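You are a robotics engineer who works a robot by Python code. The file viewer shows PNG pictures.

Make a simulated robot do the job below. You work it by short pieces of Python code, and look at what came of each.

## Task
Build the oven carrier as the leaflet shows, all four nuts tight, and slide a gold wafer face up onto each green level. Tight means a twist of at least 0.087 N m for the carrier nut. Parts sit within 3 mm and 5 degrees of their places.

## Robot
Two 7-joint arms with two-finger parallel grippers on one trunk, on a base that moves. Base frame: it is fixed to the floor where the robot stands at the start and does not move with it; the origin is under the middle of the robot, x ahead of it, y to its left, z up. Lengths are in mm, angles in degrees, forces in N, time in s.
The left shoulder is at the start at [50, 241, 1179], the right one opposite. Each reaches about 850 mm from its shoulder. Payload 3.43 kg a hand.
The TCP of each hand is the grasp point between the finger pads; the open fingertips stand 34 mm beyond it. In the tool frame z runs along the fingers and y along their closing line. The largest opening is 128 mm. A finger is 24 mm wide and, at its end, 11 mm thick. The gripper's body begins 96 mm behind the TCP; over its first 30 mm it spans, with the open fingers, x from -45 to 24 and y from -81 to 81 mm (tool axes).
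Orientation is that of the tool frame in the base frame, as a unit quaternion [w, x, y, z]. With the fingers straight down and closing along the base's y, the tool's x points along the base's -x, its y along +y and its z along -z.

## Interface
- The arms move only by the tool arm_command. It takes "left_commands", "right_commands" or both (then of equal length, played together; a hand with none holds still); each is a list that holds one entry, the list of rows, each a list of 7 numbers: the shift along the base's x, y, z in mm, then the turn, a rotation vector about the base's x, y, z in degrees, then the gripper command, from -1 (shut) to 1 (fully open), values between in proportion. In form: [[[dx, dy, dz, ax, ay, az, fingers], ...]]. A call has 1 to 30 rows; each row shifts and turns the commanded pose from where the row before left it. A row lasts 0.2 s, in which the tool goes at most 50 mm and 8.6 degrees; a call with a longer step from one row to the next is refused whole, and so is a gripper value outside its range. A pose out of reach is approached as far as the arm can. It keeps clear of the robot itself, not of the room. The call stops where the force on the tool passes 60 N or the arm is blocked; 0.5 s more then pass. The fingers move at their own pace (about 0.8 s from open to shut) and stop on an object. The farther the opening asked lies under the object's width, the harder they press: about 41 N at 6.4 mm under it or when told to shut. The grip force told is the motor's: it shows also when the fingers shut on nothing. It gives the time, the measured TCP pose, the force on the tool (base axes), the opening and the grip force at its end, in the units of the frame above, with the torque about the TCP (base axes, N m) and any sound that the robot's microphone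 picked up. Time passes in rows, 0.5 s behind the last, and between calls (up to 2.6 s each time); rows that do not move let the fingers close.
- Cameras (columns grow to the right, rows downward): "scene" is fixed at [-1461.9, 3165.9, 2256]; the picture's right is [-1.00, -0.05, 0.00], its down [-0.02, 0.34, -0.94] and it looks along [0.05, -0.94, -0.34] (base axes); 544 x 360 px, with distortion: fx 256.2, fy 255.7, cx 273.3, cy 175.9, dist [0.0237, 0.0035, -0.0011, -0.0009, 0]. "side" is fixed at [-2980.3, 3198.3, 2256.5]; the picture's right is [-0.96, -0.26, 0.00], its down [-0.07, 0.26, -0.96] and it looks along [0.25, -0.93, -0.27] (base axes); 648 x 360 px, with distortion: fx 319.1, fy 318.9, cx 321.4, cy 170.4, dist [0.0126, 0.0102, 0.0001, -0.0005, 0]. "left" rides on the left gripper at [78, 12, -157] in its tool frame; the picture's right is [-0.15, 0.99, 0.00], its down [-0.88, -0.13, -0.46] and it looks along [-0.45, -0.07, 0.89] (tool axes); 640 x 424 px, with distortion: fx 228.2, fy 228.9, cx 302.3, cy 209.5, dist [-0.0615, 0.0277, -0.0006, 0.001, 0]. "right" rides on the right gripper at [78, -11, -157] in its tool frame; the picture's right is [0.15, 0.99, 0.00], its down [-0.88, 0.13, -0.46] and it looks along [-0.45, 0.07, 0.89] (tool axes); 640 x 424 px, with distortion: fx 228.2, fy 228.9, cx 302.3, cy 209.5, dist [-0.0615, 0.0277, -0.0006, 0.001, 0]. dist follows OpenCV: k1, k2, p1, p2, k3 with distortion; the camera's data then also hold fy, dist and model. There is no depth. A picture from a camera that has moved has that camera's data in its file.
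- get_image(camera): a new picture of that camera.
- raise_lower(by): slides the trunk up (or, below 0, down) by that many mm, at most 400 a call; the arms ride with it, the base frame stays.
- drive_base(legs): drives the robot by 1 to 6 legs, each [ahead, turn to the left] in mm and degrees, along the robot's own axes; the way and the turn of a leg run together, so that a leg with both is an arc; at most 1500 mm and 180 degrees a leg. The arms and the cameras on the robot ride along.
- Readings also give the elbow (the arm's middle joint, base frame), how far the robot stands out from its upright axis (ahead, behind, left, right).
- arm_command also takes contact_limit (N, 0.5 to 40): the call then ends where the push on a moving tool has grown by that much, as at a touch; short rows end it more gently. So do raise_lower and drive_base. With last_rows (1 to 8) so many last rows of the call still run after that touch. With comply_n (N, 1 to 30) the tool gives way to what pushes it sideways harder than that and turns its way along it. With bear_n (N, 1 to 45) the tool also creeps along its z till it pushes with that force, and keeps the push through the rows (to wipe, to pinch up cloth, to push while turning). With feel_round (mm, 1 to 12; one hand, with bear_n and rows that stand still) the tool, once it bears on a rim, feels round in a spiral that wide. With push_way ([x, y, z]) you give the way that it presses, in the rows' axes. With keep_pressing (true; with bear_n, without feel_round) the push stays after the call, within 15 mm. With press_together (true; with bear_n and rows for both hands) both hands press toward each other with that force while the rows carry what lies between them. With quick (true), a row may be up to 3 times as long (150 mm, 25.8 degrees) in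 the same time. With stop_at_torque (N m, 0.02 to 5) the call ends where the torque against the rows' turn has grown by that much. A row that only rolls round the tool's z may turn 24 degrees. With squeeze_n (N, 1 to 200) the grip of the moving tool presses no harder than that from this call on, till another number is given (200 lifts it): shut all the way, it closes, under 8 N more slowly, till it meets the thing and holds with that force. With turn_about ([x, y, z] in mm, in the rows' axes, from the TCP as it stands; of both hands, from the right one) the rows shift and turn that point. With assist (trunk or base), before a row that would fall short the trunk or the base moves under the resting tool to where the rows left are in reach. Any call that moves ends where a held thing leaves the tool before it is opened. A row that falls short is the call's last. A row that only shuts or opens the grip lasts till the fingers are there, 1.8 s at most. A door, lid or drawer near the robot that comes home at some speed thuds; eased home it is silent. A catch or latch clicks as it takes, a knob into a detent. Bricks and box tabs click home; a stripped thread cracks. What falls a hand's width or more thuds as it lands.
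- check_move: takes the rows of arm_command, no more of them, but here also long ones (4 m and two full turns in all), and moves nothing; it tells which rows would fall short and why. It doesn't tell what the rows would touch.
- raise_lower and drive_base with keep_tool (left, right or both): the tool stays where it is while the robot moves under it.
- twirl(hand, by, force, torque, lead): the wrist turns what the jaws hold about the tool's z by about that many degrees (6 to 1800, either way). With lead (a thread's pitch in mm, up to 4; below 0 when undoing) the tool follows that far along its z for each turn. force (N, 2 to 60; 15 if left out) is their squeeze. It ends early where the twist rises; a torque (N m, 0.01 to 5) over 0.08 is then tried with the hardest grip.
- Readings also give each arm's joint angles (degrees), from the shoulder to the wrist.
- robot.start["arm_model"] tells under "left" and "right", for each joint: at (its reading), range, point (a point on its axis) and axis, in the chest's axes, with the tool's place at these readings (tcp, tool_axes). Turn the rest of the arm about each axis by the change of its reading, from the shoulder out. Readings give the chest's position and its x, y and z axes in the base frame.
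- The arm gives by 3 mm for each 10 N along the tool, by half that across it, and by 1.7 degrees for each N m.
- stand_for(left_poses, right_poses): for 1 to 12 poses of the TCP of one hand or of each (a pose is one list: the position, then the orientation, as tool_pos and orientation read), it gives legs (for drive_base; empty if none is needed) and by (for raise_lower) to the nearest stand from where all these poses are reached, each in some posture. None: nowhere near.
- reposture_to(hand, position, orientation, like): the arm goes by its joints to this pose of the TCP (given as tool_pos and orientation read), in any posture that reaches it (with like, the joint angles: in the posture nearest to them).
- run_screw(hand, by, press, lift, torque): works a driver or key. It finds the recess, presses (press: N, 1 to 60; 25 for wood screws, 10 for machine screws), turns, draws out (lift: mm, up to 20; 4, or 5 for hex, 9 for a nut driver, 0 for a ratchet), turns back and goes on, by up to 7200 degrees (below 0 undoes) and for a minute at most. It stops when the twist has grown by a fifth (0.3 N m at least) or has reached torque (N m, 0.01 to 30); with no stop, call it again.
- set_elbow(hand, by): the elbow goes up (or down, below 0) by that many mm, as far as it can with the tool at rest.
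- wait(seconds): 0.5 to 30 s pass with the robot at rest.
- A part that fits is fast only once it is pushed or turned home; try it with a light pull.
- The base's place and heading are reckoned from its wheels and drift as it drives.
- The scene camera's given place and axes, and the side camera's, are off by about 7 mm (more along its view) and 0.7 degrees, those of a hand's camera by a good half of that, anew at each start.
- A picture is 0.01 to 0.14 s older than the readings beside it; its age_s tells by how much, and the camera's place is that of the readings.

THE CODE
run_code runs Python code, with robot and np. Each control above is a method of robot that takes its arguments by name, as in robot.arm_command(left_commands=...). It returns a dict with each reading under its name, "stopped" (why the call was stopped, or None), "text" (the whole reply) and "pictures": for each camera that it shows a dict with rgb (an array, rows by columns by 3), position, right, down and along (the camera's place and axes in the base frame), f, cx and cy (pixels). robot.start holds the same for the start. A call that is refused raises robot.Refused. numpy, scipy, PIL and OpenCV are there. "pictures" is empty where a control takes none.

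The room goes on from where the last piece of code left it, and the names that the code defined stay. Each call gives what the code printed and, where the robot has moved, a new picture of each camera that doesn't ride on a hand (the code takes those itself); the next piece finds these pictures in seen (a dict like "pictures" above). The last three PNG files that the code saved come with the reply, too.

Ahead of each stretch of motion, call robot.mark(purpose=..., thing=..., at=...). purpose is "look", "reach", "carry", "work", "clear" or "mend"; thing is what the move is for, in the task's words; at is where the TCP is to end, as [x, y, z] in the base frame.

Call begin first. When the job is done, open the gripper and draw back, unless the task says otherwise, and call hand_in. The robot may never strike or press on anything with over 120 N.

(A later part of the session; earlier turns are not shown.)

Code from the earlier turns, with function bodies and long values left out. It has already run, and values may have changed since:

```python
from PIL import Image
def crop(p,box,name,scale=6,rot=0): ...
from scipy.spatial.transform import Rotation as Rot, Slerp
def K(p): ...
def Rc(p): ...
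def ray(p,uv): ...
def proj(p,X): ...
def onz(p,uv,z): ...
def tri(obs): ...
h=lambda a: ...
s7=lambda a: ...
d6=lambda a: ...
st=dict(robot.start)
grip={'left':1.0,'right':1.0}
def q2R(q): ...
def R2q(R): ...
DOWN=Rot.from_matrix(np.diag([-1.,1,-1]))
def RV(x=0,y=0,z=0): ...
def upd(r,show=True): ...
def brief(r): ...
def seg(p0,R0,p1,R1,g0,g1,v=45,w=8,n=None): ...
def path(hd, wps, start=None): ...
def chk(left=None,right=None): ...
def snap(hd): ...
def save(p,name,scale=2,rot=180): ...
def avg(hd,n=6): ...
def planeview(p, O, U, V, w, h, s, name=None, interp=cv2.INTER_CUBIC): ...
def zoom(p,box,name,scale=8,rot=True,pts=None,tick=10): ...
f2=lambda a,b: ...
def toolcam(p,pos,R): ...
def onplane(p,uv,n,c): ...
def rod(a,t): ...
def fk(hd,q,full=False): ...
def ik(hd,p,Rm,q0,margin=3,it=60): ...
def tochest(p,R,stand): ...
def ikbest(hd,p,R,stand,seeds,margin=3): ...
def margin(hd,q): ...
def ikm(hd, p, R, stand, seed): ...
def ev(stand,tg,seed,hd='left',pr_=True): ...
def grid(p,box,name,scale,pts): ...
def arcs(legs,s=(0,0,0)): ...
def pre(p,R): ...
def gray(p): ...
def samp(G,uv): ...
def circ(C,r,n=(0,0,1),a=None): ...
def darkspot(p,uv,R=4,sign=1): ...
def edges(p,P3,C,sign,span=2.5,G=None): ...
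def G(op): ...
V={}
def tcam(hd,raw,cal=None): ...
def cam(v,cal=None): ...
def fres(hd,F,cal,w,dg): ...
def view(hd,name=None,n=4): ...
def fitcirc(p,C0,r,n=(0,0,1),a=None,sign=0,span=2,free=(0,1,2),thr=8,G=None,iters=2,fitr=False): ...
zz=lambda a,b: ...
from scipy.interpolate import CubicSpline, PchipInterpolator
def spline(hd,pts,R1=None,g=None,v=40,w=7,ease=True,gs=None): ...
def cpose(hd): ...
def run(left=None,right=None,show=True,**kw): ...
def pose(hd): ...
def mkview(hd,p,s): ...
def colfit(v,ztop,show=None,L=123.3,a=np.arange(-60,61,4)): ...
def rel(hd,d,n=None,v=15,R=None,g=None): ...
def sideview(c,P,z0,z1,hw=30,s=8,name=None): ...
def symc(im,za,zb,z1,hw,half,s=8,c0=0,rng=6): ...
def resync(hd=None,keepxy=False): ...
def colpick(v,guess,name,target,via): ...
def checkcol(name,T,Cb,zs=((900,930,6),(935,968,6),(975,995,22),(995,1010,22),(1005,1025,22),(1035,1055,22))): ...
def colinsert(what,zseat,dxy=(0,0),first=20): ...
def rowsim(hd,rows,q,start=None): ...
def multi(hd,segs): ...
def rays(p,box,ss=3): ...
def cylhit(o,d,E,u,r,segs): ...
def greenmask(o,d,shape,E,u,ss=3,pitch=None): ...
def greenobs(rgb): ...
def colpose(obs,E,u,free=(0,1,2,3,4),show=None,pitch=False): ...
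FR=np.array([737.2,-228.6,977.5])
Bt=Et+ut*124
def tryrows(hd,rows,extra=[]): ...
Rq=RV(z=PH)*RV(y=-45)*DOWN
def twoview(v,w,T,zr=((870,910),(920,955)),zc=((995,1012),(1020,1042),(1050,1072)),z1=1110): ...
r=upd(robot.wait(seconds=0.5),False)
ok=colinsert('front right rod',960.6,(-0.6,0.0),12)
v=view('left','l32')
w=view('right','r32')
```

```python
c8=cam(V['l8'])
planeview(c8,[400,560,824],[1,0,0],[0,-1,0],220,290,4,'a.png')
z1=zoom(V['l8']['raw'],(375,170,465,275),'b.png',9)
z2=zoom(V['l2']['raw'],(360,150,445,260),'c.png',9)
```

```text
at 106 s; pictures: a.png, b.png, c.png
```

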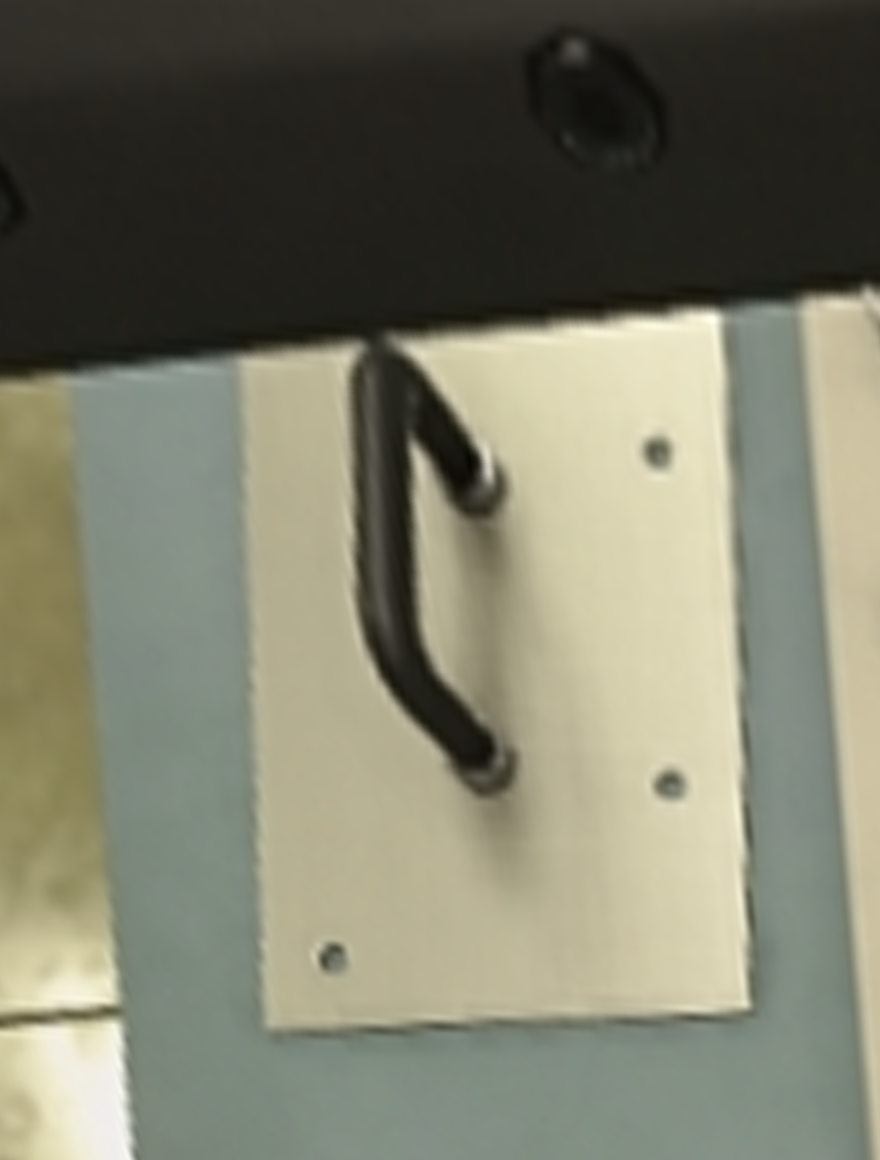

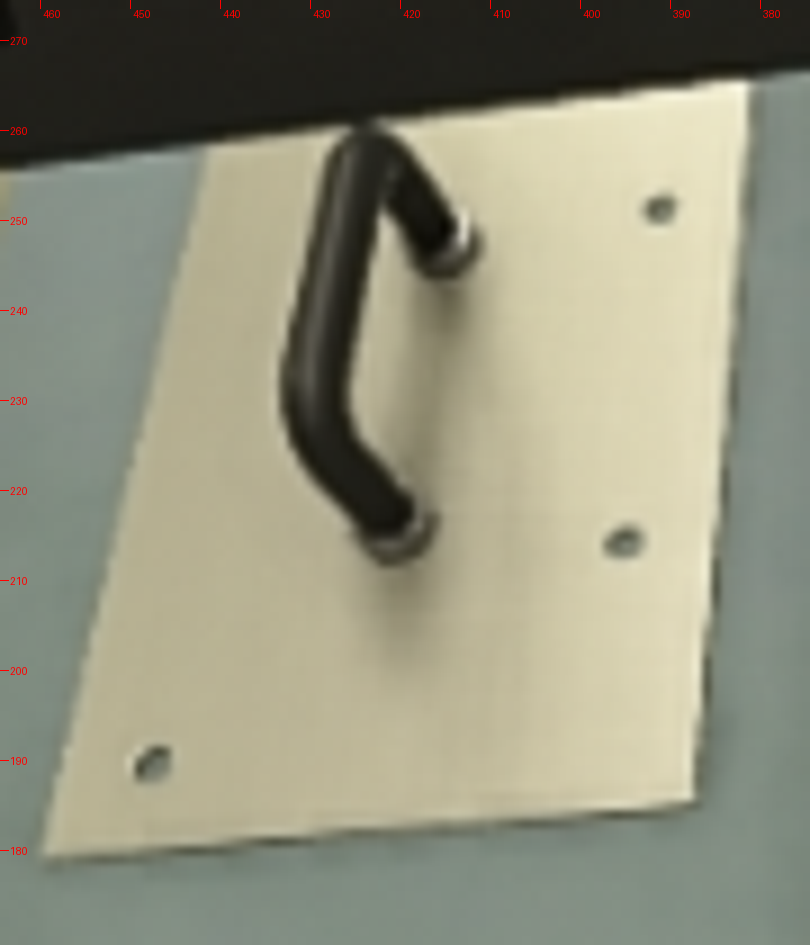

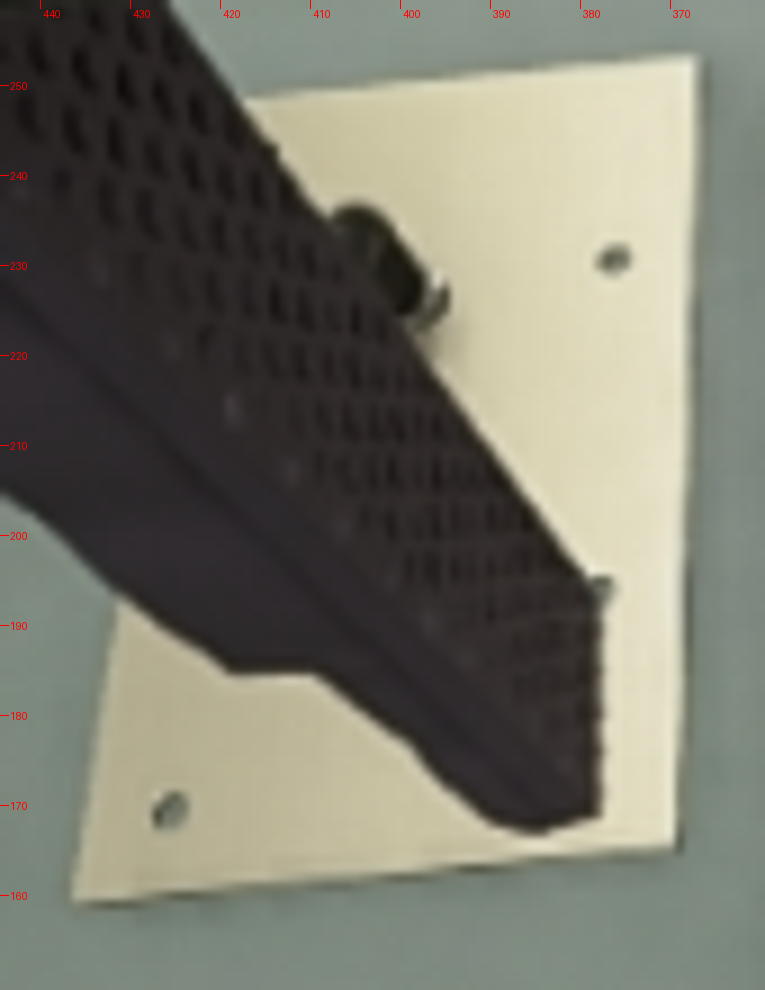

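```python
Rl=RV(z=92)*DOWN
p0,R0=pose('left');zt_=R0.apply([0,0,1])
rows=multi('left',[lambda:[[*(-zt_*18+[0,0,4]),0,0,0,G(56)],[*(-zt_*25+[0,0,14]),0,0,0,G(56)]],lambda:spline('left',[[690,-170,1045],[690,-20,1060],[610,230,1000],[535,380,945],[520.5,403,915]],R1=Rl,g=G(44),v=42,w=7)])
rows=[list(map(float,w)) for w in rows]
print(len(rows));r=chk(rows+[[0,0,-50,0,0,0,0]])
p,R=pose('left')
for w in rows[:14]:
    p=p+w[:3];R=RV(*w[3:6])*R;print(p,p+R.apply([0,0,34]),p+R.apply([90,12,-150]))
```

```text
21
left hand would fall short: row 7, 8, 9, 10, 11, 12, 13, 14, 15, 16, 17, 18, 19, 20, 21, 22 (row 7: joint 4 at its end (1 is at the shoulder); short by 28.0 mm and 5.0 degrees; another posture of the arm reaches the last pose; with assist the robot looks for a place from which the rows are in reach)
[ 707.55 -217.5   979.22] [ 730.13 -225.81  955.19] [ 552.22 -148.   1021.49]
[ 690.94 -211.4  1010.88] [ 713.52 -219.7   986.86] [ 535.62 -141.89 1053.16]
[ 690.51 -197.91 1025.63] [ 712.99 -205.4  1001.24] [ 532.64 -136.01 1070.24]
[ 690.   -164.61 1046.19] [ 712.12 -170.5  1021.05] [ 528.43 -118.14 1095.99]
[ 690.   -125.21 1052.92] [ 711.57 -129.59 1027.  ] [ 526.6   -94.3  1108.49]
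[ 690.    -85.48 1057.21] [ 710.83  -88.43 1030.5 ] [ 526.67  -70.02 1119.08]
[ 690.    -45.58 1059.55] [ 709.91  -47.21 1032.03] [ 528.63  -45.27 1128.14]
[ 689.57   -5.63 1059.67] [ 708.38   -6.08 1031.36] [ 532.04  -19.95 1135.33]
[ 684.3    33.74 1055.7 ] [ 701.88   34.33 1026.61] [ 532.43    5.51 1138.65]
[ 674.47   71.74 1048.29] [ 690.67   73.2  1018.44] [ 529.98   30.52 1138.68]
[ 661.65  108.34 1038.65] [ 676.37  110.51 1008.08] [ 526.2    55.23 1136.5 ]
[ 647.1   143.92 1027.72] [660.23 146.6  996.47] [ 522.18   80.19 1132.97]
[ 631.76  179.   1016.23] [643.24 182.01 984.36] [ 518.74  106.05 1128.69]
[ 616.52  214.15 1004.85] [626.29 217.29 972.43] [ 516.6   133.53 1124.26]
at 106 s; pictures: scene, side
```

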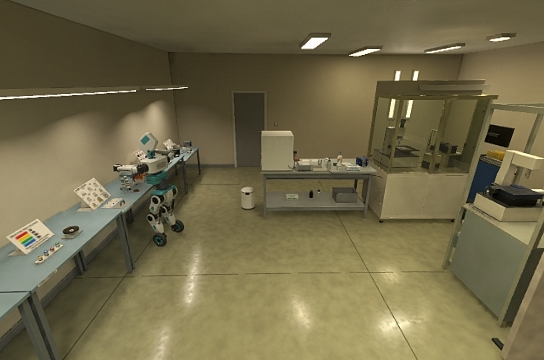

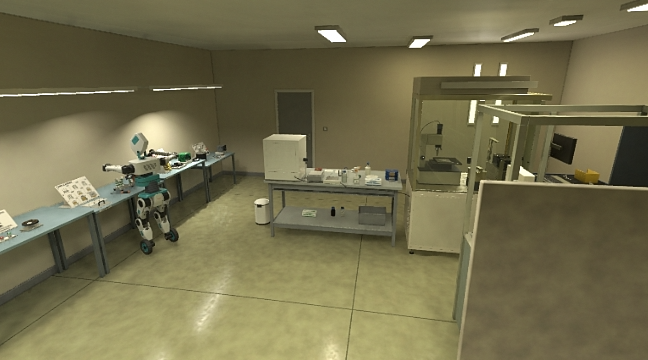

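```python
Rmid=RV(z=60)*DOWN
def merge(rows,k):
    out=[]
    for i in range(0,len(rows),k):
        d=np.zeros(3);R=Rot.identity()
        for w in rows[i:i+k]: d+=w[:3];R=RV(*w[3:6])*R
        out.append([*map(float,d),*map(float,np.degrees(R.as_rotvec())),w[6]])
    return out
def spl(hd,pts,Rs=None,g=None,v=40,w=7,ease=(True,True),fr=(0,1)):
    p0,R0=pose(hd);P=np.array([p0]+[np.array(p,float) for p in pts]);s=np.r_[0,np.cumsum(np.linalg.norm(np.diff(P,axis=0),axis=1))]
    f=PchipInterpolator(s,P);ss=np.linspace(0,s[-1],600);Q=f(ss);L=np.r_[0,np.cumsum(np.linalg.norm(np.diff(Q,axis=0),axis=1))]
    rv=np.zeros(3) if Rs is None else np.degrees((Rs*R0.inv()).as_rotvec())
    a=np.clip((L/L[-1]-fr[0])/(fr[1]-fr[0]),0,1)
    T=np.r_[0,np.cumsum(np.maximum(np.diff(L)/v,np.diff(a)*np.linalg.norm(rv)/w))];n=max(1,int(np.ceil(T[-1])))
    wts=np.ones(n)
    if n>=3:
        wts=np.r_[[0.5]*ease[0],np.ones(n-1+(not ease[0])),[0.6,0.3] if ease[1] else [0.6]*ease[0]]
    u=np.r_[0,np.cumsum(wts)]/wts.sum();si=np.interp(u*T[-1],T,ss);X=f(si);ai=np.interp(si,ss,a);g=grip[hd] if g is None else g
    return [list(map(float,X[i+1]-X[i]))+list(map(float,rv*(ai[i+1]-ai[i])))+[float(g)] for i in range(len(wts))]
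first=[[*map(float,-zt_*14+[0,0,8]),0,0,0,G(56)],[*map(float,-zt_*14+[0,0,24]),0,0,0,G(56)]]
opts={}
for nm,via,fr in(('a',[[715,-190,1045],[745,-20,1055],[720,170,1000],[600,350,945],[520.5,403,915]],(0,.6)),('b',[[715,-190,1045],[770,-20,1055],[760,200,990],[620,380,935],[520.5,403,915]],(0,.7)),('c',[[715,-190,1045],[745,-20,1050],[720,170,960],[600,350,925],[520.5,403,915]],(0,.5))):
    rows=multi('left',[lambda:first,lambda:spl('left',via,Rl,G(44),v=44,w=7.5,ease=(False,True),fr=fr)]);opts[nm]=rows
    print(nm,len(rows),tryrows('left',rows,[[0,0,-50,0,0,0,0]])[:200])
    back=[[0,0,-50,0,0,0,0],[0,0,50,0,0,0,0],[120,-60,40,0,0,0,0],[100,-150,50,0,0,0,0],[30,-150,30,0,0,0,0],[5,-190,0,0,0,0,0]]
    print('  back',tryrows('left',merge(rows,2),back)[:200])
```

```text
a 27 every row is in reach
  back every row is in reach
b 26 every row is in reach
  back every row is in reach
c 29 every row is in reach
  back every row is in reach
at 106 s; pictures: scene, side
```

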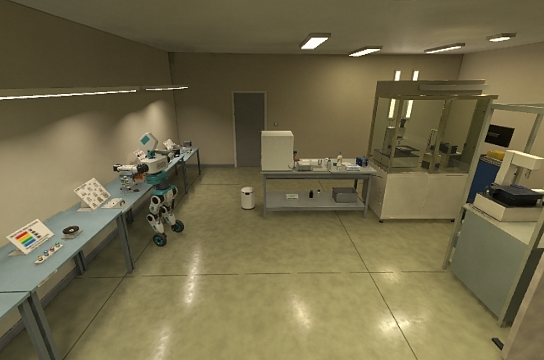

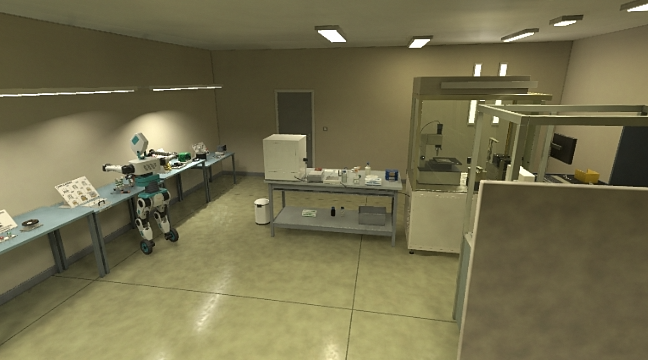

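```python
robot.mark(purpose='reach',thing='lid by its handle',at=[520.5,403,915])
run(opts['a']);print(st['left_joint angles'])
v=view('left','l33');w=view('right','r33');z1=zoom(v['raw'],(220,80,400,280),'a.png',6);zoom(w['raw'],(330,110,500,290),'b.png',5)
```

```text
t 111.8 stopped: None
  left [520.9, 403.7, 913.8] err [ 0.4  0.7 -1.2] [-0.08  0.08 -0.38] F [0.4, -0.6, 0.1] M [0.03, 0.04, 0.0] op 44.0 gf 0.1
[89.6, 144.5, -94.3, 123.9, -92.0, 86.2, -93.5]
at 112 s; pictures: scene, side, a.png, b.png
```

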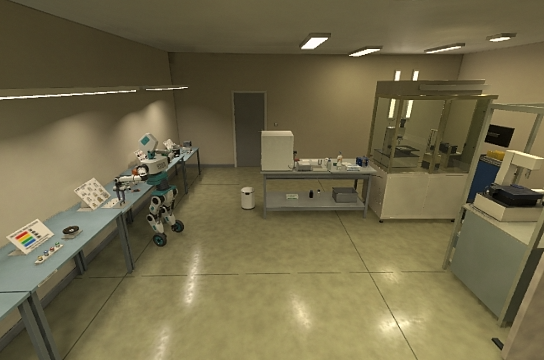

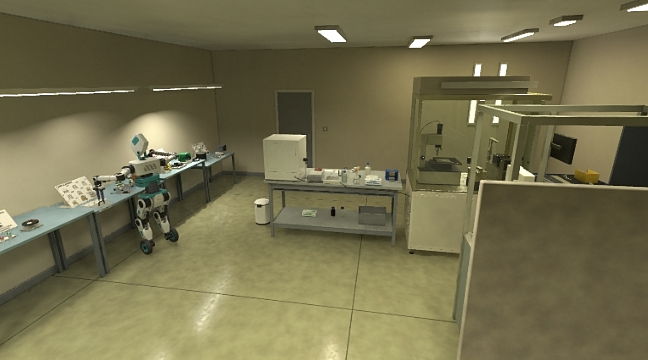

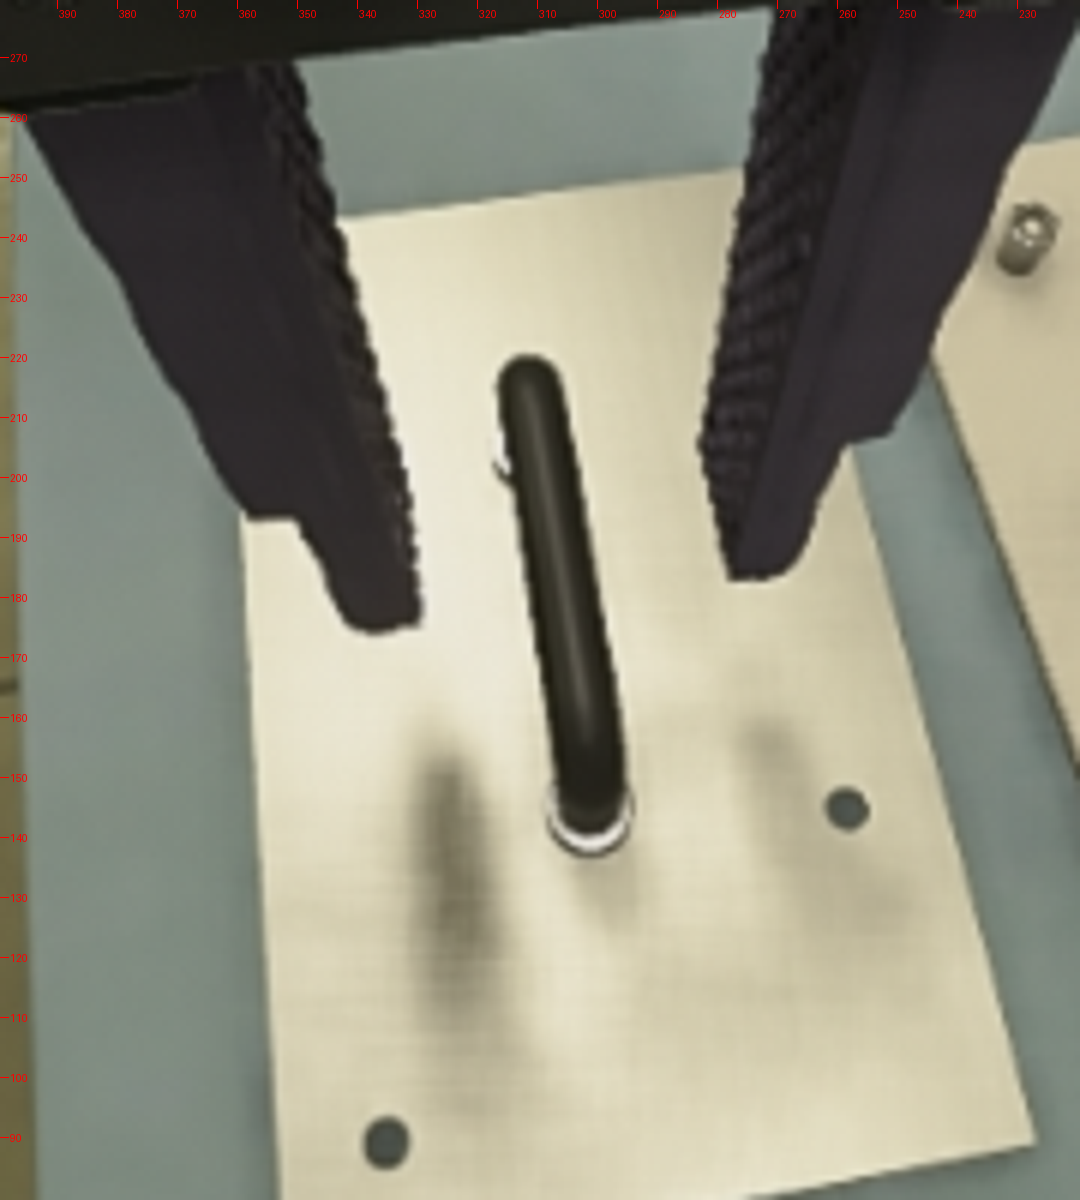

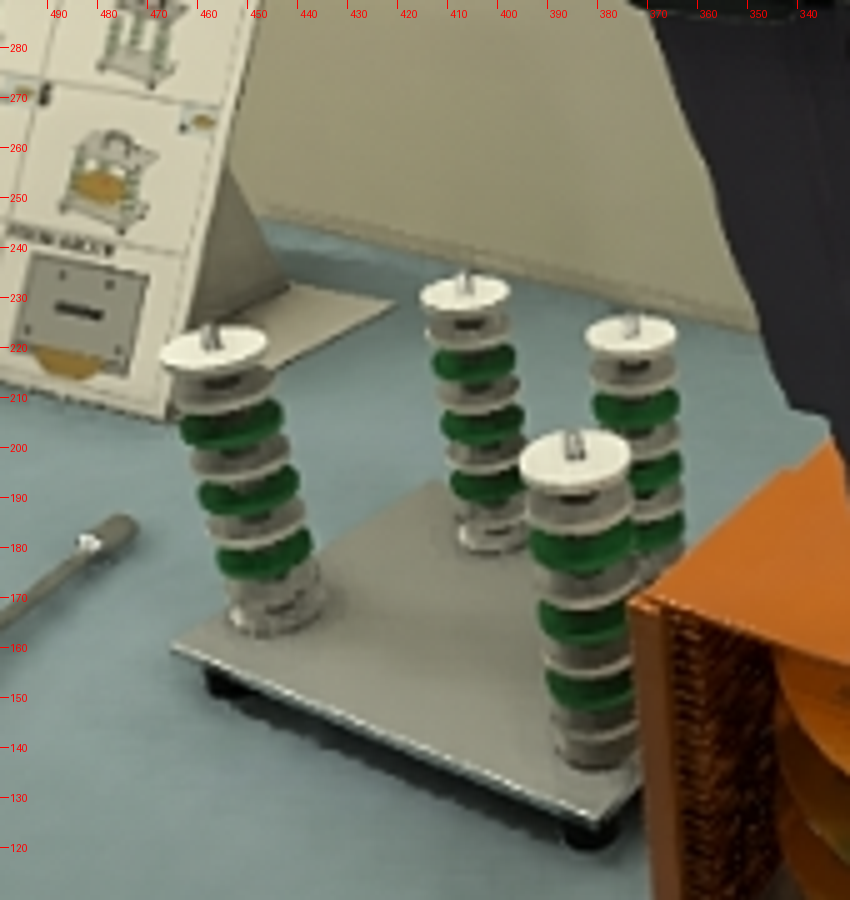

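```python
cv=cam(v)
hFR=darkspot(v['raw'],z1(386,1142),6.5);hRR=darkspot(v['raw'],z1(847,808),6)
for z in(820,822,824): a,b=onz(cv,hFR,z),onz(cv,hRR,z);print(z,a,b,np.linalg.norm(a-b),np.degrees(np.arctan2(*(b-a)[1::-1])))
print(fitcirc(cv,onz(cv,hFR,822),3.5,sign=1,free=(0,1),fitr=True,span=1.5))
for uv in[(1037,1143),(740,168),(340,216),(282,1195),(240,520),(850,450),(745,1199)]: print(onz(cv,z1(*uv),822))
for uv in[(530,400),(553,560),(575,700)]: print('bar',onz(cv,z1(*uv),863))
print('foot',onz(cv,z1(590,812),824))
print(np.linalg.norm(np.array([821.7,-182.65])-[738.13,-229.23]),np.degrees(np.arctan2(46.58,83.56)))
```

```text
820 [481.67 324.35 820.  ] [567.23 368.32 820.  ] 96.1926201294445 27.19921552059964
822 [481.93 324.36 822.  ] [566.8  367.98 822.  ] 95.4228078631113 27.199215520599644
824 [482.19 324.37 824.  ] [566.37 367.64 824.  ] 94.6529955967781 27.199215520599648
(array([482.01, 324.42, 822.  ]), np.float64(3.7877436145626926), np.float64(0.051183408350612074), np.int64(60))
[587.   311.23 822.  ]
[571.99 509.59 822.  ]
[482.16 507.2  822.  ]
[464.88 318.86 822.  ]
[459.75 437.08 822.  ]
[581.92 437.7  822.  ]
[538.36 309.47 822.  ]
bar [518.21 435.   863.  ]
bar [518.91 405.62 863.  ]
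bar [519.74 382.4  863.  ]
foot [521.12 372.77 824.  ]
95.67466383531226 29.137208065347984
at 112 s; pictures: none, as the robot has not moved
```

```python
robot.mark(purpose='reach',thing='lid by its handle',at=[519.2,408,865])
run(rel('left',[-1.7,4.3,-49],v=17,R=RV(z=0.4)*pose('left')[1],g=G(30)))
run([[0,0,0,0,0,0,-1]])
v=view('left','l34');z1=zoom(v['raw'],(200,40,400,280),'a.png',5)
p0,R0=pose('left');print(st['left_joint angles'])
t=tcam('left',v['raw']);zl=v['pos'][2]-821.7;print(zl)
LC=np.array([779.,-146.,0])
opts={}
for nm,via in(('a',[p0+[8,-6,35],[640,320,945],[755,130,1010],[773,-20,1045],[773,-66,1040]]),('b',[p0+[8,-6,35],[660,330,925],[770,150,990],[773,-20,1045],[773,-66,1040]])):
    rows=multi('left',[lambda:[[0,0,3,0,0,0,-1],[0,0,7,0,0,0,-1]],lambda:spl('left',via,RV(z=1.9)*R0,v=33)]);opts[nm]=rows
    print(nm,len(rows),tryrows('left',rows,[[6,-80,-20,0,0,0,-1]])[:200])
```

```text
t 112.9 stopped: None
  left [518.4, 406.3, 865.8] err [-0.4 -1.  -0.2] [-0.09  0.24 -0.29] F [0.3, -0.3, -0.3] M [0.01, -0.01, 0.0] op 30.1 gf 0.0
t 113.6 stopped: None
  left [518.6, 406.2, 865.8] err [-0.2 -1.1 -0.2] [-0.16 -0.   -0.29] F [-0.01, 0.37, 0.02] M [0.03, -0.12, 0.01] op 11.1 gf 40.7
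[88.7, 142.6, -106.0, 121.4, -97.8, 75.2, -92.9]
44.09999999999991
a 23 every row is in reach
b 24 every row is in reach
at 114 s; pictures: scene, side, a.png
```

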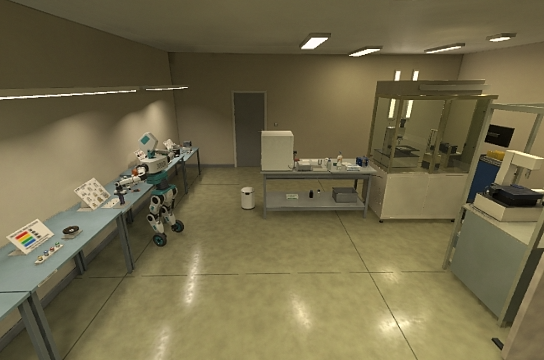

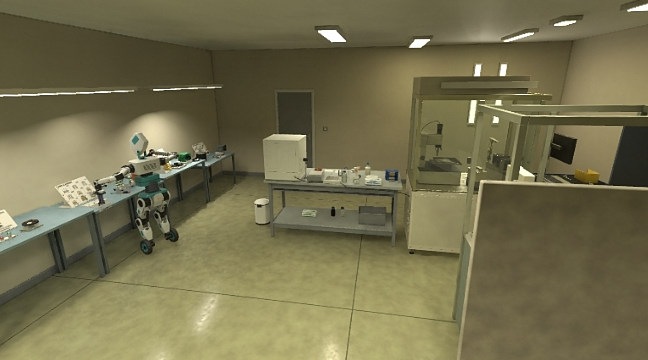

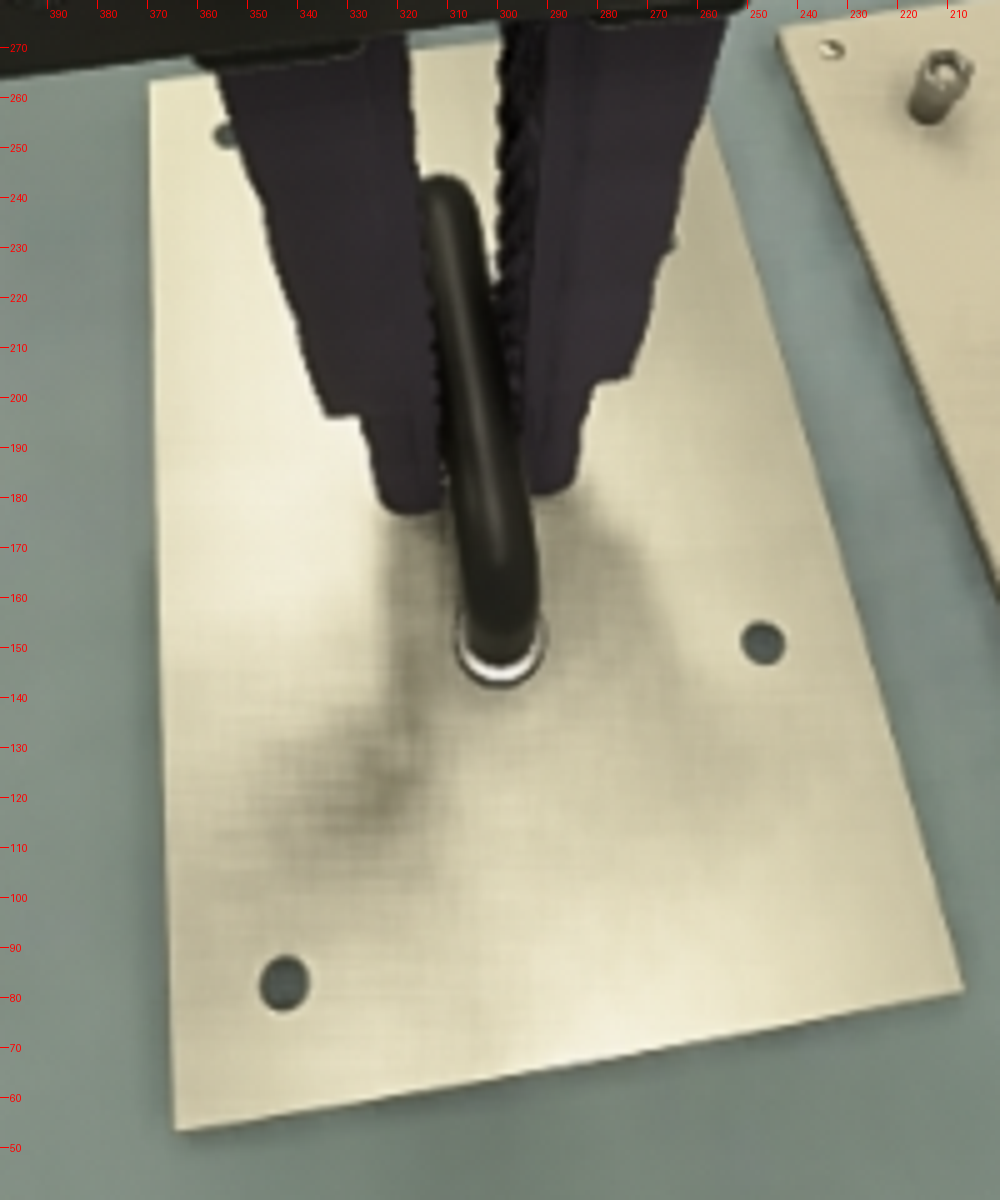

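```python
via=[p0+[8,-6,35],[640,320,955],[755,150,1032],[772,20,1052],[773,-66,1044]]
rows=multi('left',[lambda:[[0,0,3,0,0,0,-1],[0,0,7,0,0,0,-1]],lambda:spl('left',via,RV(z=1.9)*R0,v=33)])
tx=tryrows('left',rows,[[6,-80,-20,0,0,0,-1]]);print(tx)
if 'every row' in tx:
    robot.mark(purpose='carry',thing='lid',at=[773,-66,1044])
    run(rows);print(st['left_joint angles'])
    v=view('left','l35');w=view('right','r35');z1=zoom(v['raw'],(190,0,400,280),'a.png',5);zoom(w['raw'],(330,110,530,290),'b.png',5)
```

```text
every row is in reach
t 118.6 stopped: None
  left [774.3, -66.0, 1043.3] err [ 1.3  0.  -0.7] [-0.25  0.23 -0.17] F [0.6, -0.2, -2.6] M [0.0, 0.01, -0.02] op 11.1 gf 40.4
[96.5, 39.9, -80.1, 100.8, -81.9, 102.6, -8.2]
at 119 s; pictures: scene, side, a.png, b.png
```

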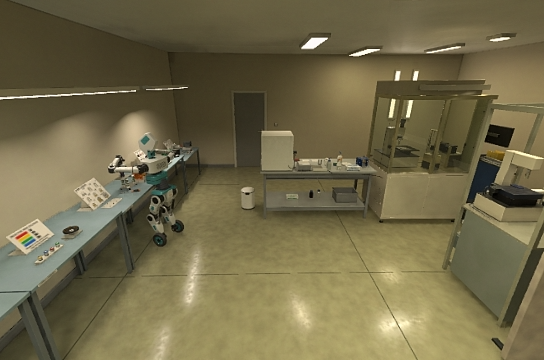

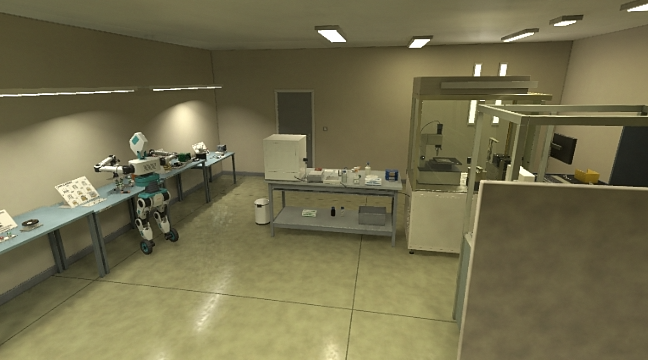

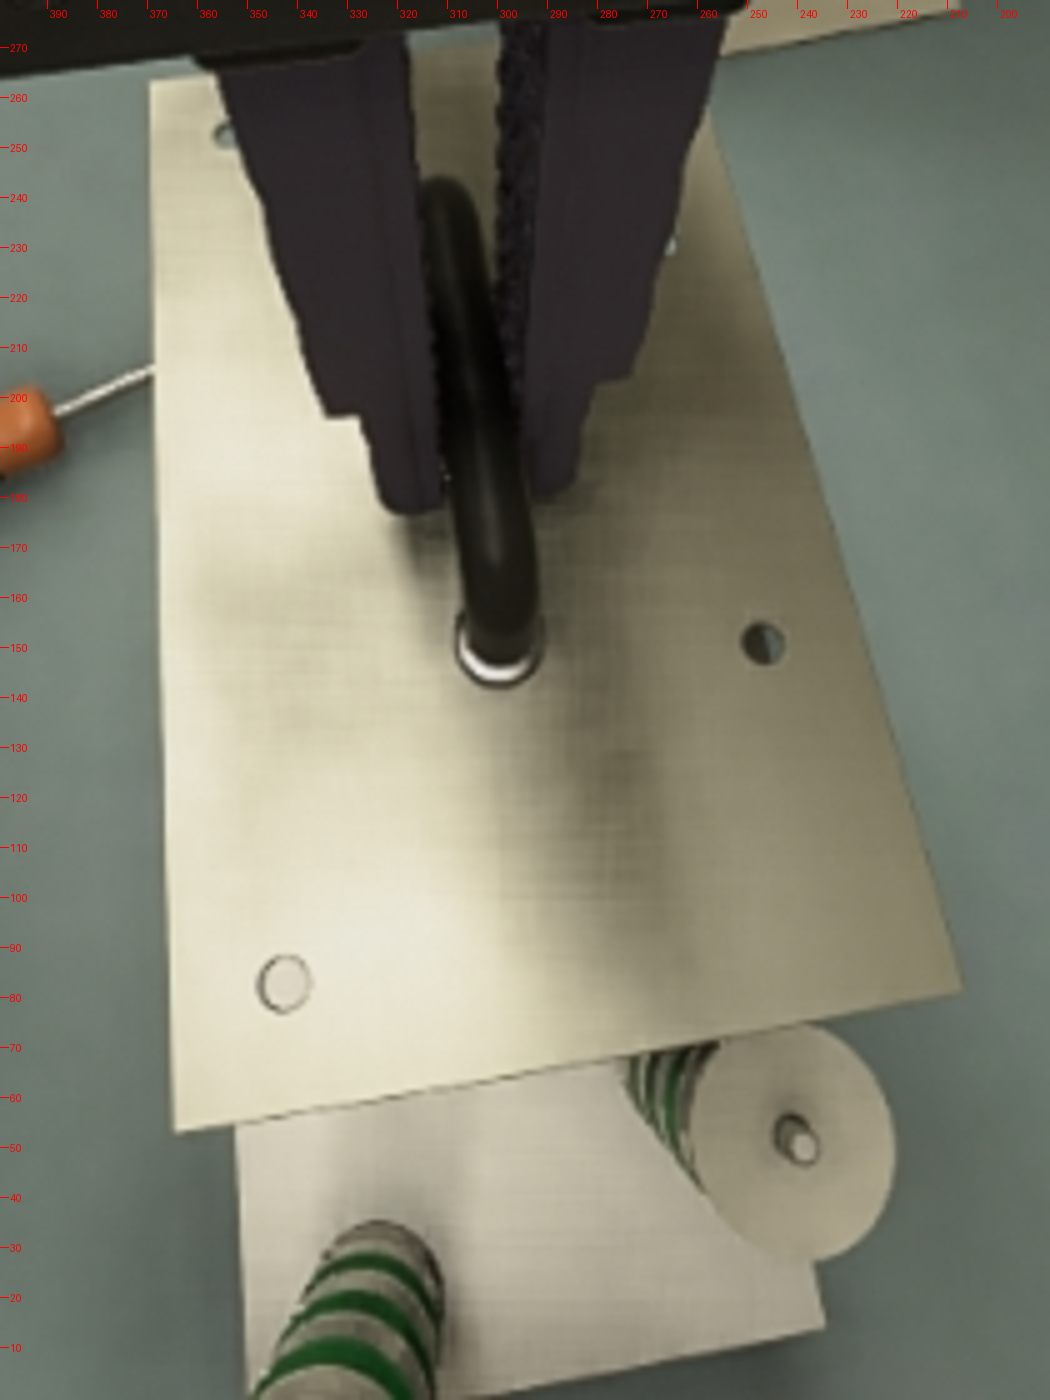

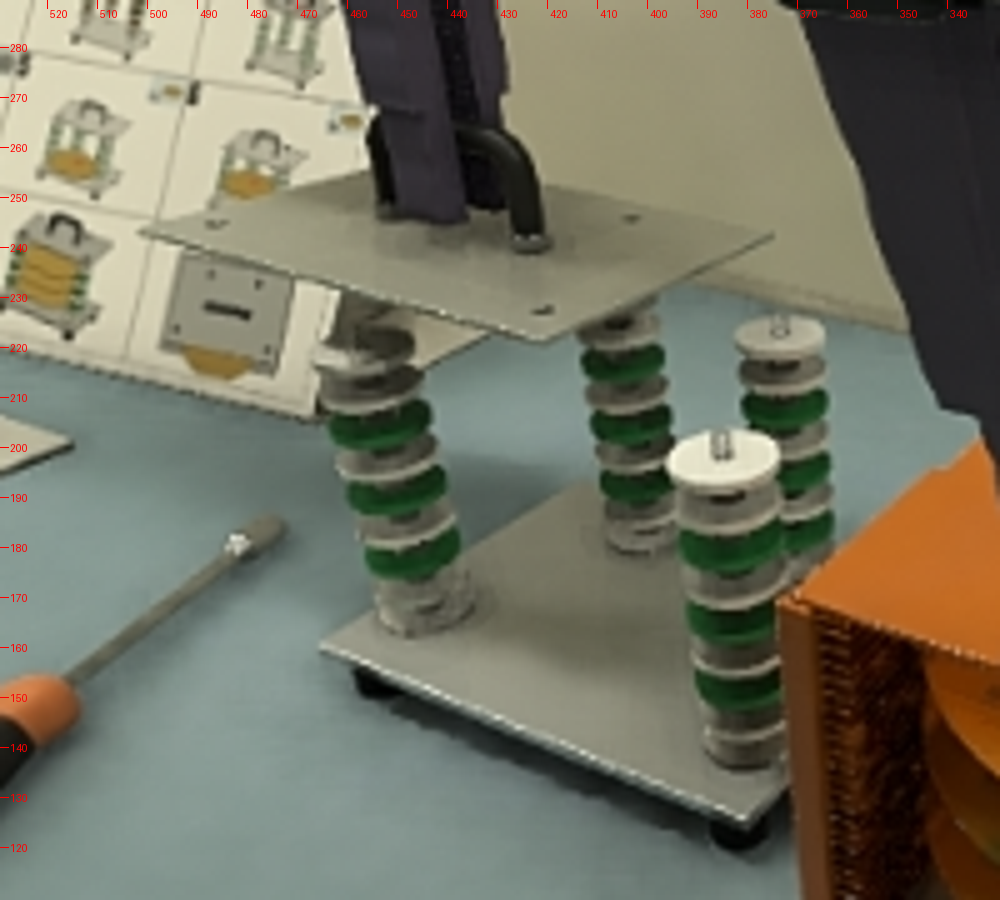

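```python
cv=cam(v);t=tcam('left',v['raw'])
def linefit(p,A,B,z,n=30,span=2.5,sign=0):
    P=np.array([np.array(A)+(np.array(B)-A)*s for s in np.linspace(0,1,n)]);uv=proj(p,P);d=uv[-1]-uv[0];nn=np.array([d[1],-d[0]])/np.linalg.norm(d)
    s=np.arange(-span,span+.01,.05);I=samp(gray(p),uv[:,None]+s[None,:,None]*nn);g=np.gradient(I,axis=1);g=np.abs(g) if sign==0 else g*sign
    e=uv+s[g.argmax(1)][:,None]*nn;Q=np.array([onz(p,a,z) for a in e])[:,:2]
    m=np.ones(n,bool)
    for it in range(3):
        c=Q[m].mean(0);u=np.linalg.svd(Q[m]-c)[2][0];r=(Q-c)@[-u[1],u[0]];m=np.abs(r)<max(2.5*np.median(np.abs(r)),.05)
    if u@(np.array(B)-A)[:2]<0:u=-u
    return c,np.degrees(np.arctan2(u[1],u[0])),np.median(np.abs(r))
def lidlines(cv,z,Z):
    return [linefit(cv,onz(cv,Z(*a),z),onz(cv,Z(*b),z),z) for a,b in[((172,1000),(152,100)),((955,965),(718,150)),((190,1130),(945,994))]]
zlid=v['pos'][2]-44.1
print('lid',lidlines(cv,zlid,z1))
print('plate',[linefit(cv,onz(cv,z1(*a),845),onz(cv,z1(*b),845),845) for a,b in[((247,1390),(235,1140)),((500,1393),(815,1329))]])
c34=cam(V['l34']);t34=tcam('left',V['l34']['raw']);zz=lambda a,b:((1000-a)/5+200-.5,(1200-b)/5+40-.5)
H34=[fitcirc(t34,onplane(t34,zz(*a),[0,0,1],44.1),3.75,sign=1,free=(0,1),span=1.5)[0] for a in[(285,983),(763,643)]];print(H34)
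Hn=[fitcirc(t,h_,3.75,sign=0,free=(0,1),span=1.0,thr=4)[0] for h_ in H34];print(Hn)
Hw=[v['pos']+v['R'].apply(h_) for h_ in Hn];print(Hw,np.degrees(np.arctan2(*(Hw[1]-Hw[0])[1::-1])))
RRt=onz(cv,darkspot(v['raw'],z1(803,1146),3.3,-1),977.5);print('RR tip',RRt,'flange',fitcirc(cv,[821,-182,969],17.5,free=(0,1),a=np.arange(-140,60,5)))
# base plate edges in an earlier view for its heading
c12=cam(V['l12']);zz2=lambda a,b:((770-a)/7+280-.5,(1155-b)/7+70-.5)
print('plate earlier',[linefit(c12,onz(c12,zz2(*a),845),onz(c12,zz2(*b),845),845) for a,b in[((118,1080),(116,280)),((130,1090),(720,1002)),((731,990),(672,600))]])
```

```text
lid [(array([715.12, -65.66]), np.float64(94.10457337808101), np.float64(0.1349336285808496)), (array([839.21, -79.44]), np.float64(93.90613137109716), np.float64(0.2049267706271733)), (array([ 783.92, -164.6 ]), np.float64(4.109831661747791), np.float64(0.11307284928801761))]
plate [(array([ 703.04, -216.45]), np.float64(94.21877563369003), np.float64(0.19213081867614273)), (array([ 805.89, -245.7 ]), np.float64(4.202009790815936), np.float64(0.10769900253826262))]
[array([81.51, 41.07, 44.1 ]), array([ 41.17, -45.77,  44.1 ])]
[array([81.61, 40.43, 44.1 ]), array([ 41.24, -45.84,  44.1 ])]
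[array([ 739.68, -150.51,  999.71]), array([ 822.81, -104.02,  999.17])] 29.213887928570145
RR tip [ 820.53 -182.16  977.5 ] flange (array([ 820.75, -181.77,  969.  ]), 17.5, np.float64(0.08651872778938195), np.int64(33))
plate earlier [(array([ 699.78, -148.11]), np.float64(94.10376730070382), np.float64(0.15320221289194308)), (array([ 777.34, -249.08]), np.float64(4.207335475086451), np.float64(0.11965467544837659)), (array([ 846.52, -195.06]), np.float64(94.04702975773952), np.float64(0.19204076951254265))]
at 119 s; pictures: none, as the robot has not moved
```

```python
robot.mark(purpose='carry',thing='lid',at=[772,-144,1028])
p0,R0=pose('left')
run(spl('left',[p0+[-1.5,-55,-5],p0+[-2.3,-78.1,-14.5]],RV(z=0.12)*R0,v=22))
v=view('left','l36');w=view('right','r36');cv=cam(v)
def topview(c,P,z,hw=12,s=20):
    im=planeview(c,[P[0]-hw,P[1]+hw,z],[1,0,0],[0,-1,0],2*hw,2*hw,s).copy();n=im.shape[0]//2;im[n,n-6:n+7]=[255,0,255];im[n-6:n+7,n]=[255,0,255];return im
Hw=[v['pos']+v['R'].apply(h_) for h_ in H34];print(Hw)
Image.fromarray(np.hstack([topview(cv,h_,977.5) for h_ in Hw])).save('a.png')
z1=zoom(v['raw'],(190,30,400,280),'c.png',4);z3=zoom(w['raw'],(350,170,490,260),'b.png',8)
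```

```text
t 120.3 stopped: None
  left [771.8, -143.7, 1028.5] err [ 1.1  0.4 -1. ] [-0.25  0.23 -0.29] F [-0.7, 0.1, -2.1] M [0.03, 0.03, -0.01] op 11.1 gf 40.9
[array([ 736.54, -228.15,  984.91]), array([ 820.24, -181.66,  984.37])]
at 120 s; pictures: scene, side, a.png, c.png, b.png
```

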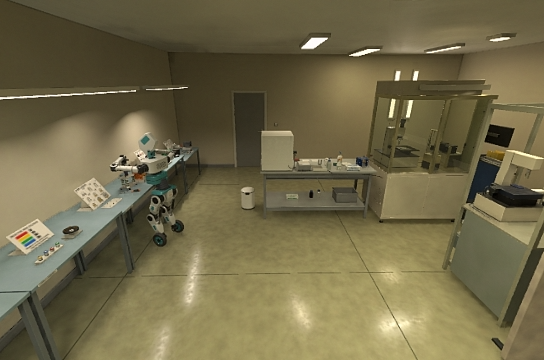

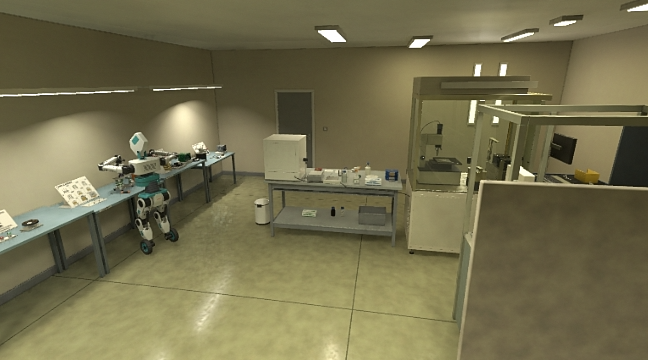

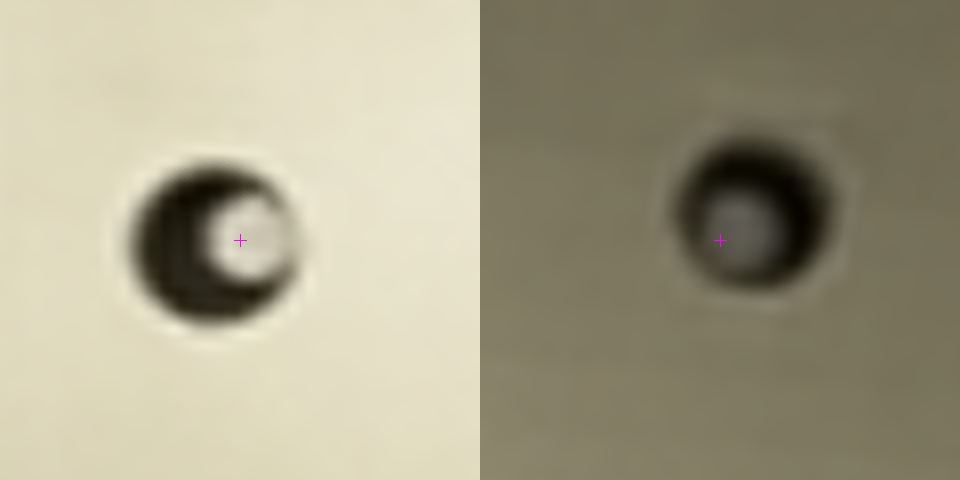

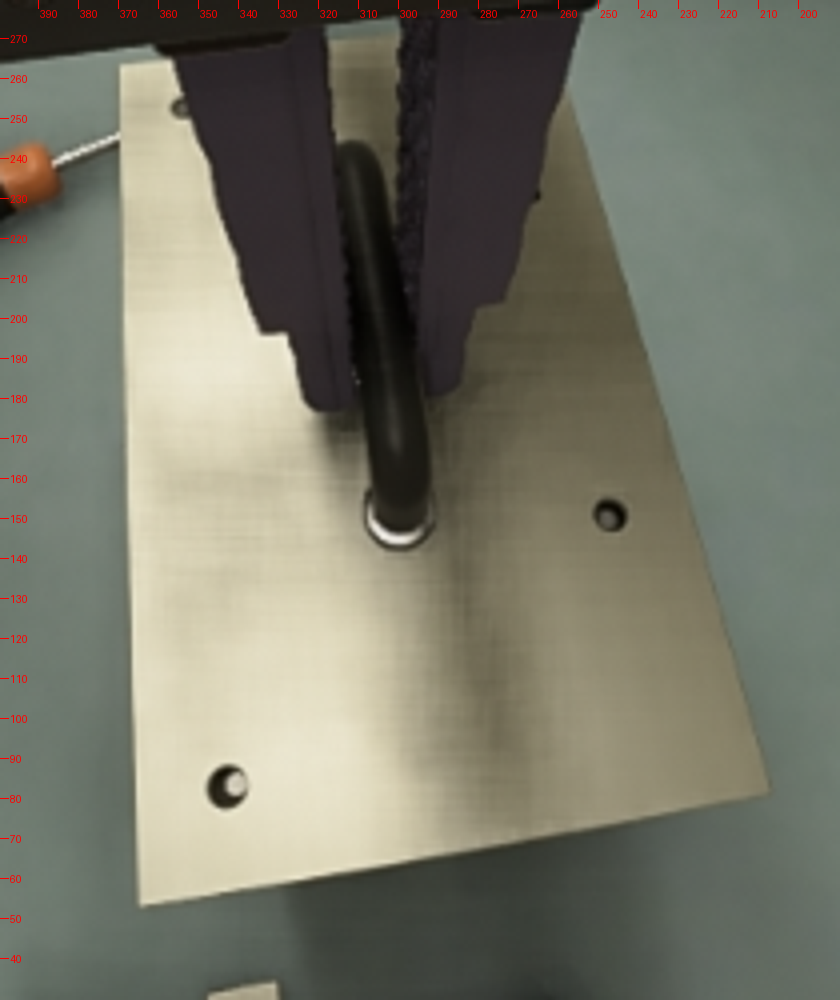

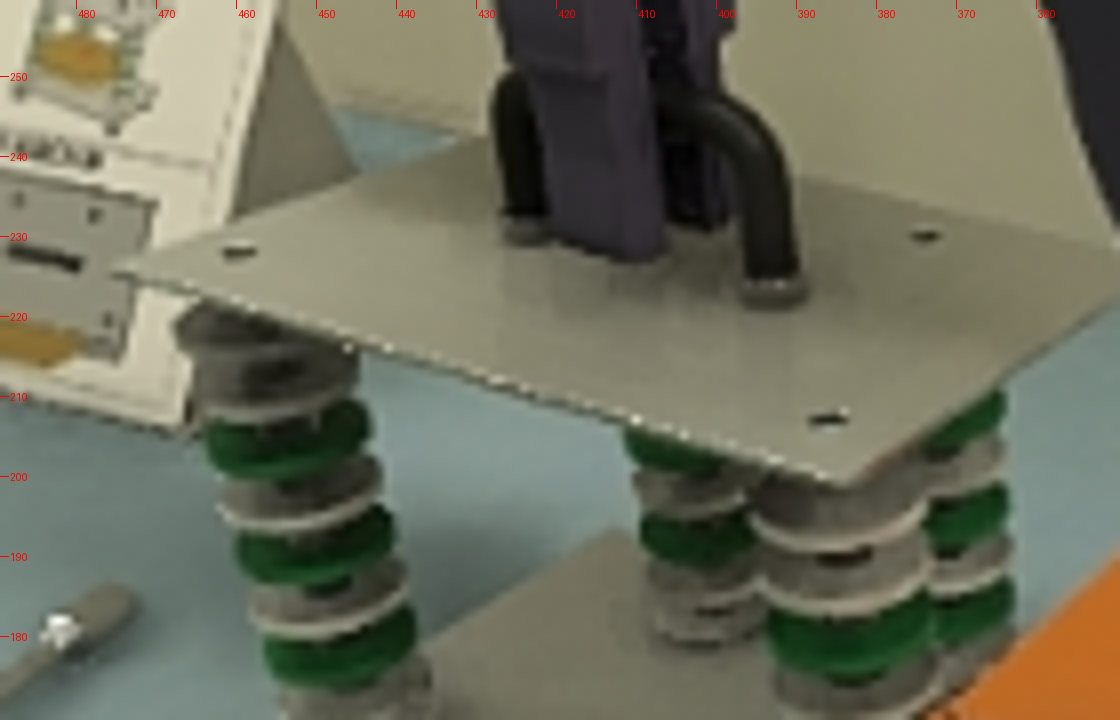

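```python
robot.mark(purpose='work',thing='lid onto the rods',at=[772.5,-143.5,1014])
r=run([[0.65,0.2,-1,0,0,0,-1]]+[[0,0,-2,0,0,0,-1]]*9,contact_limit=4)
v=view('left','l37');w=view('right','r37');cv=cam(v)
Hw=[v['pos']+v['R'].apply(h_) for h_ in H34];print(Hw)
Image.fromarray(np.hstack([topview(cv,h_,977.5) for h_ in Hw])).save('a.png')
z1=zoom(v['raw'],(190,30,400,280),'c.png',4);z3=zoom(w['raw'],(350,170,490,260),'b.png',8)
```

```text
t 122.7 stopped: stopped in row 10 (left hand): the force on the tool changed by as much as was asked; the commanded pose now lies on the row's line, as far along as the tool got
  left [771.4, -143.2, 1014.3] err [0.05 0.7  3.8 ] [-0.25  0.07 -0.37] F [-0.4, -0.5, -1.4] M [0.02, 0.02, -0.01] op 11.1 gf 41.2
   ["stopped in row 10 (left hand): the force on the tool changed by as much as was asked; the commanded pose now lies on the row's line, as far along as the tool got"]
[array([ 736.14, -227.59,  970.61]), array([ 819.91, -181.23,  970.3 ])]
at 123 s; pictures: scene, side, a.png, c.png, b.png
```

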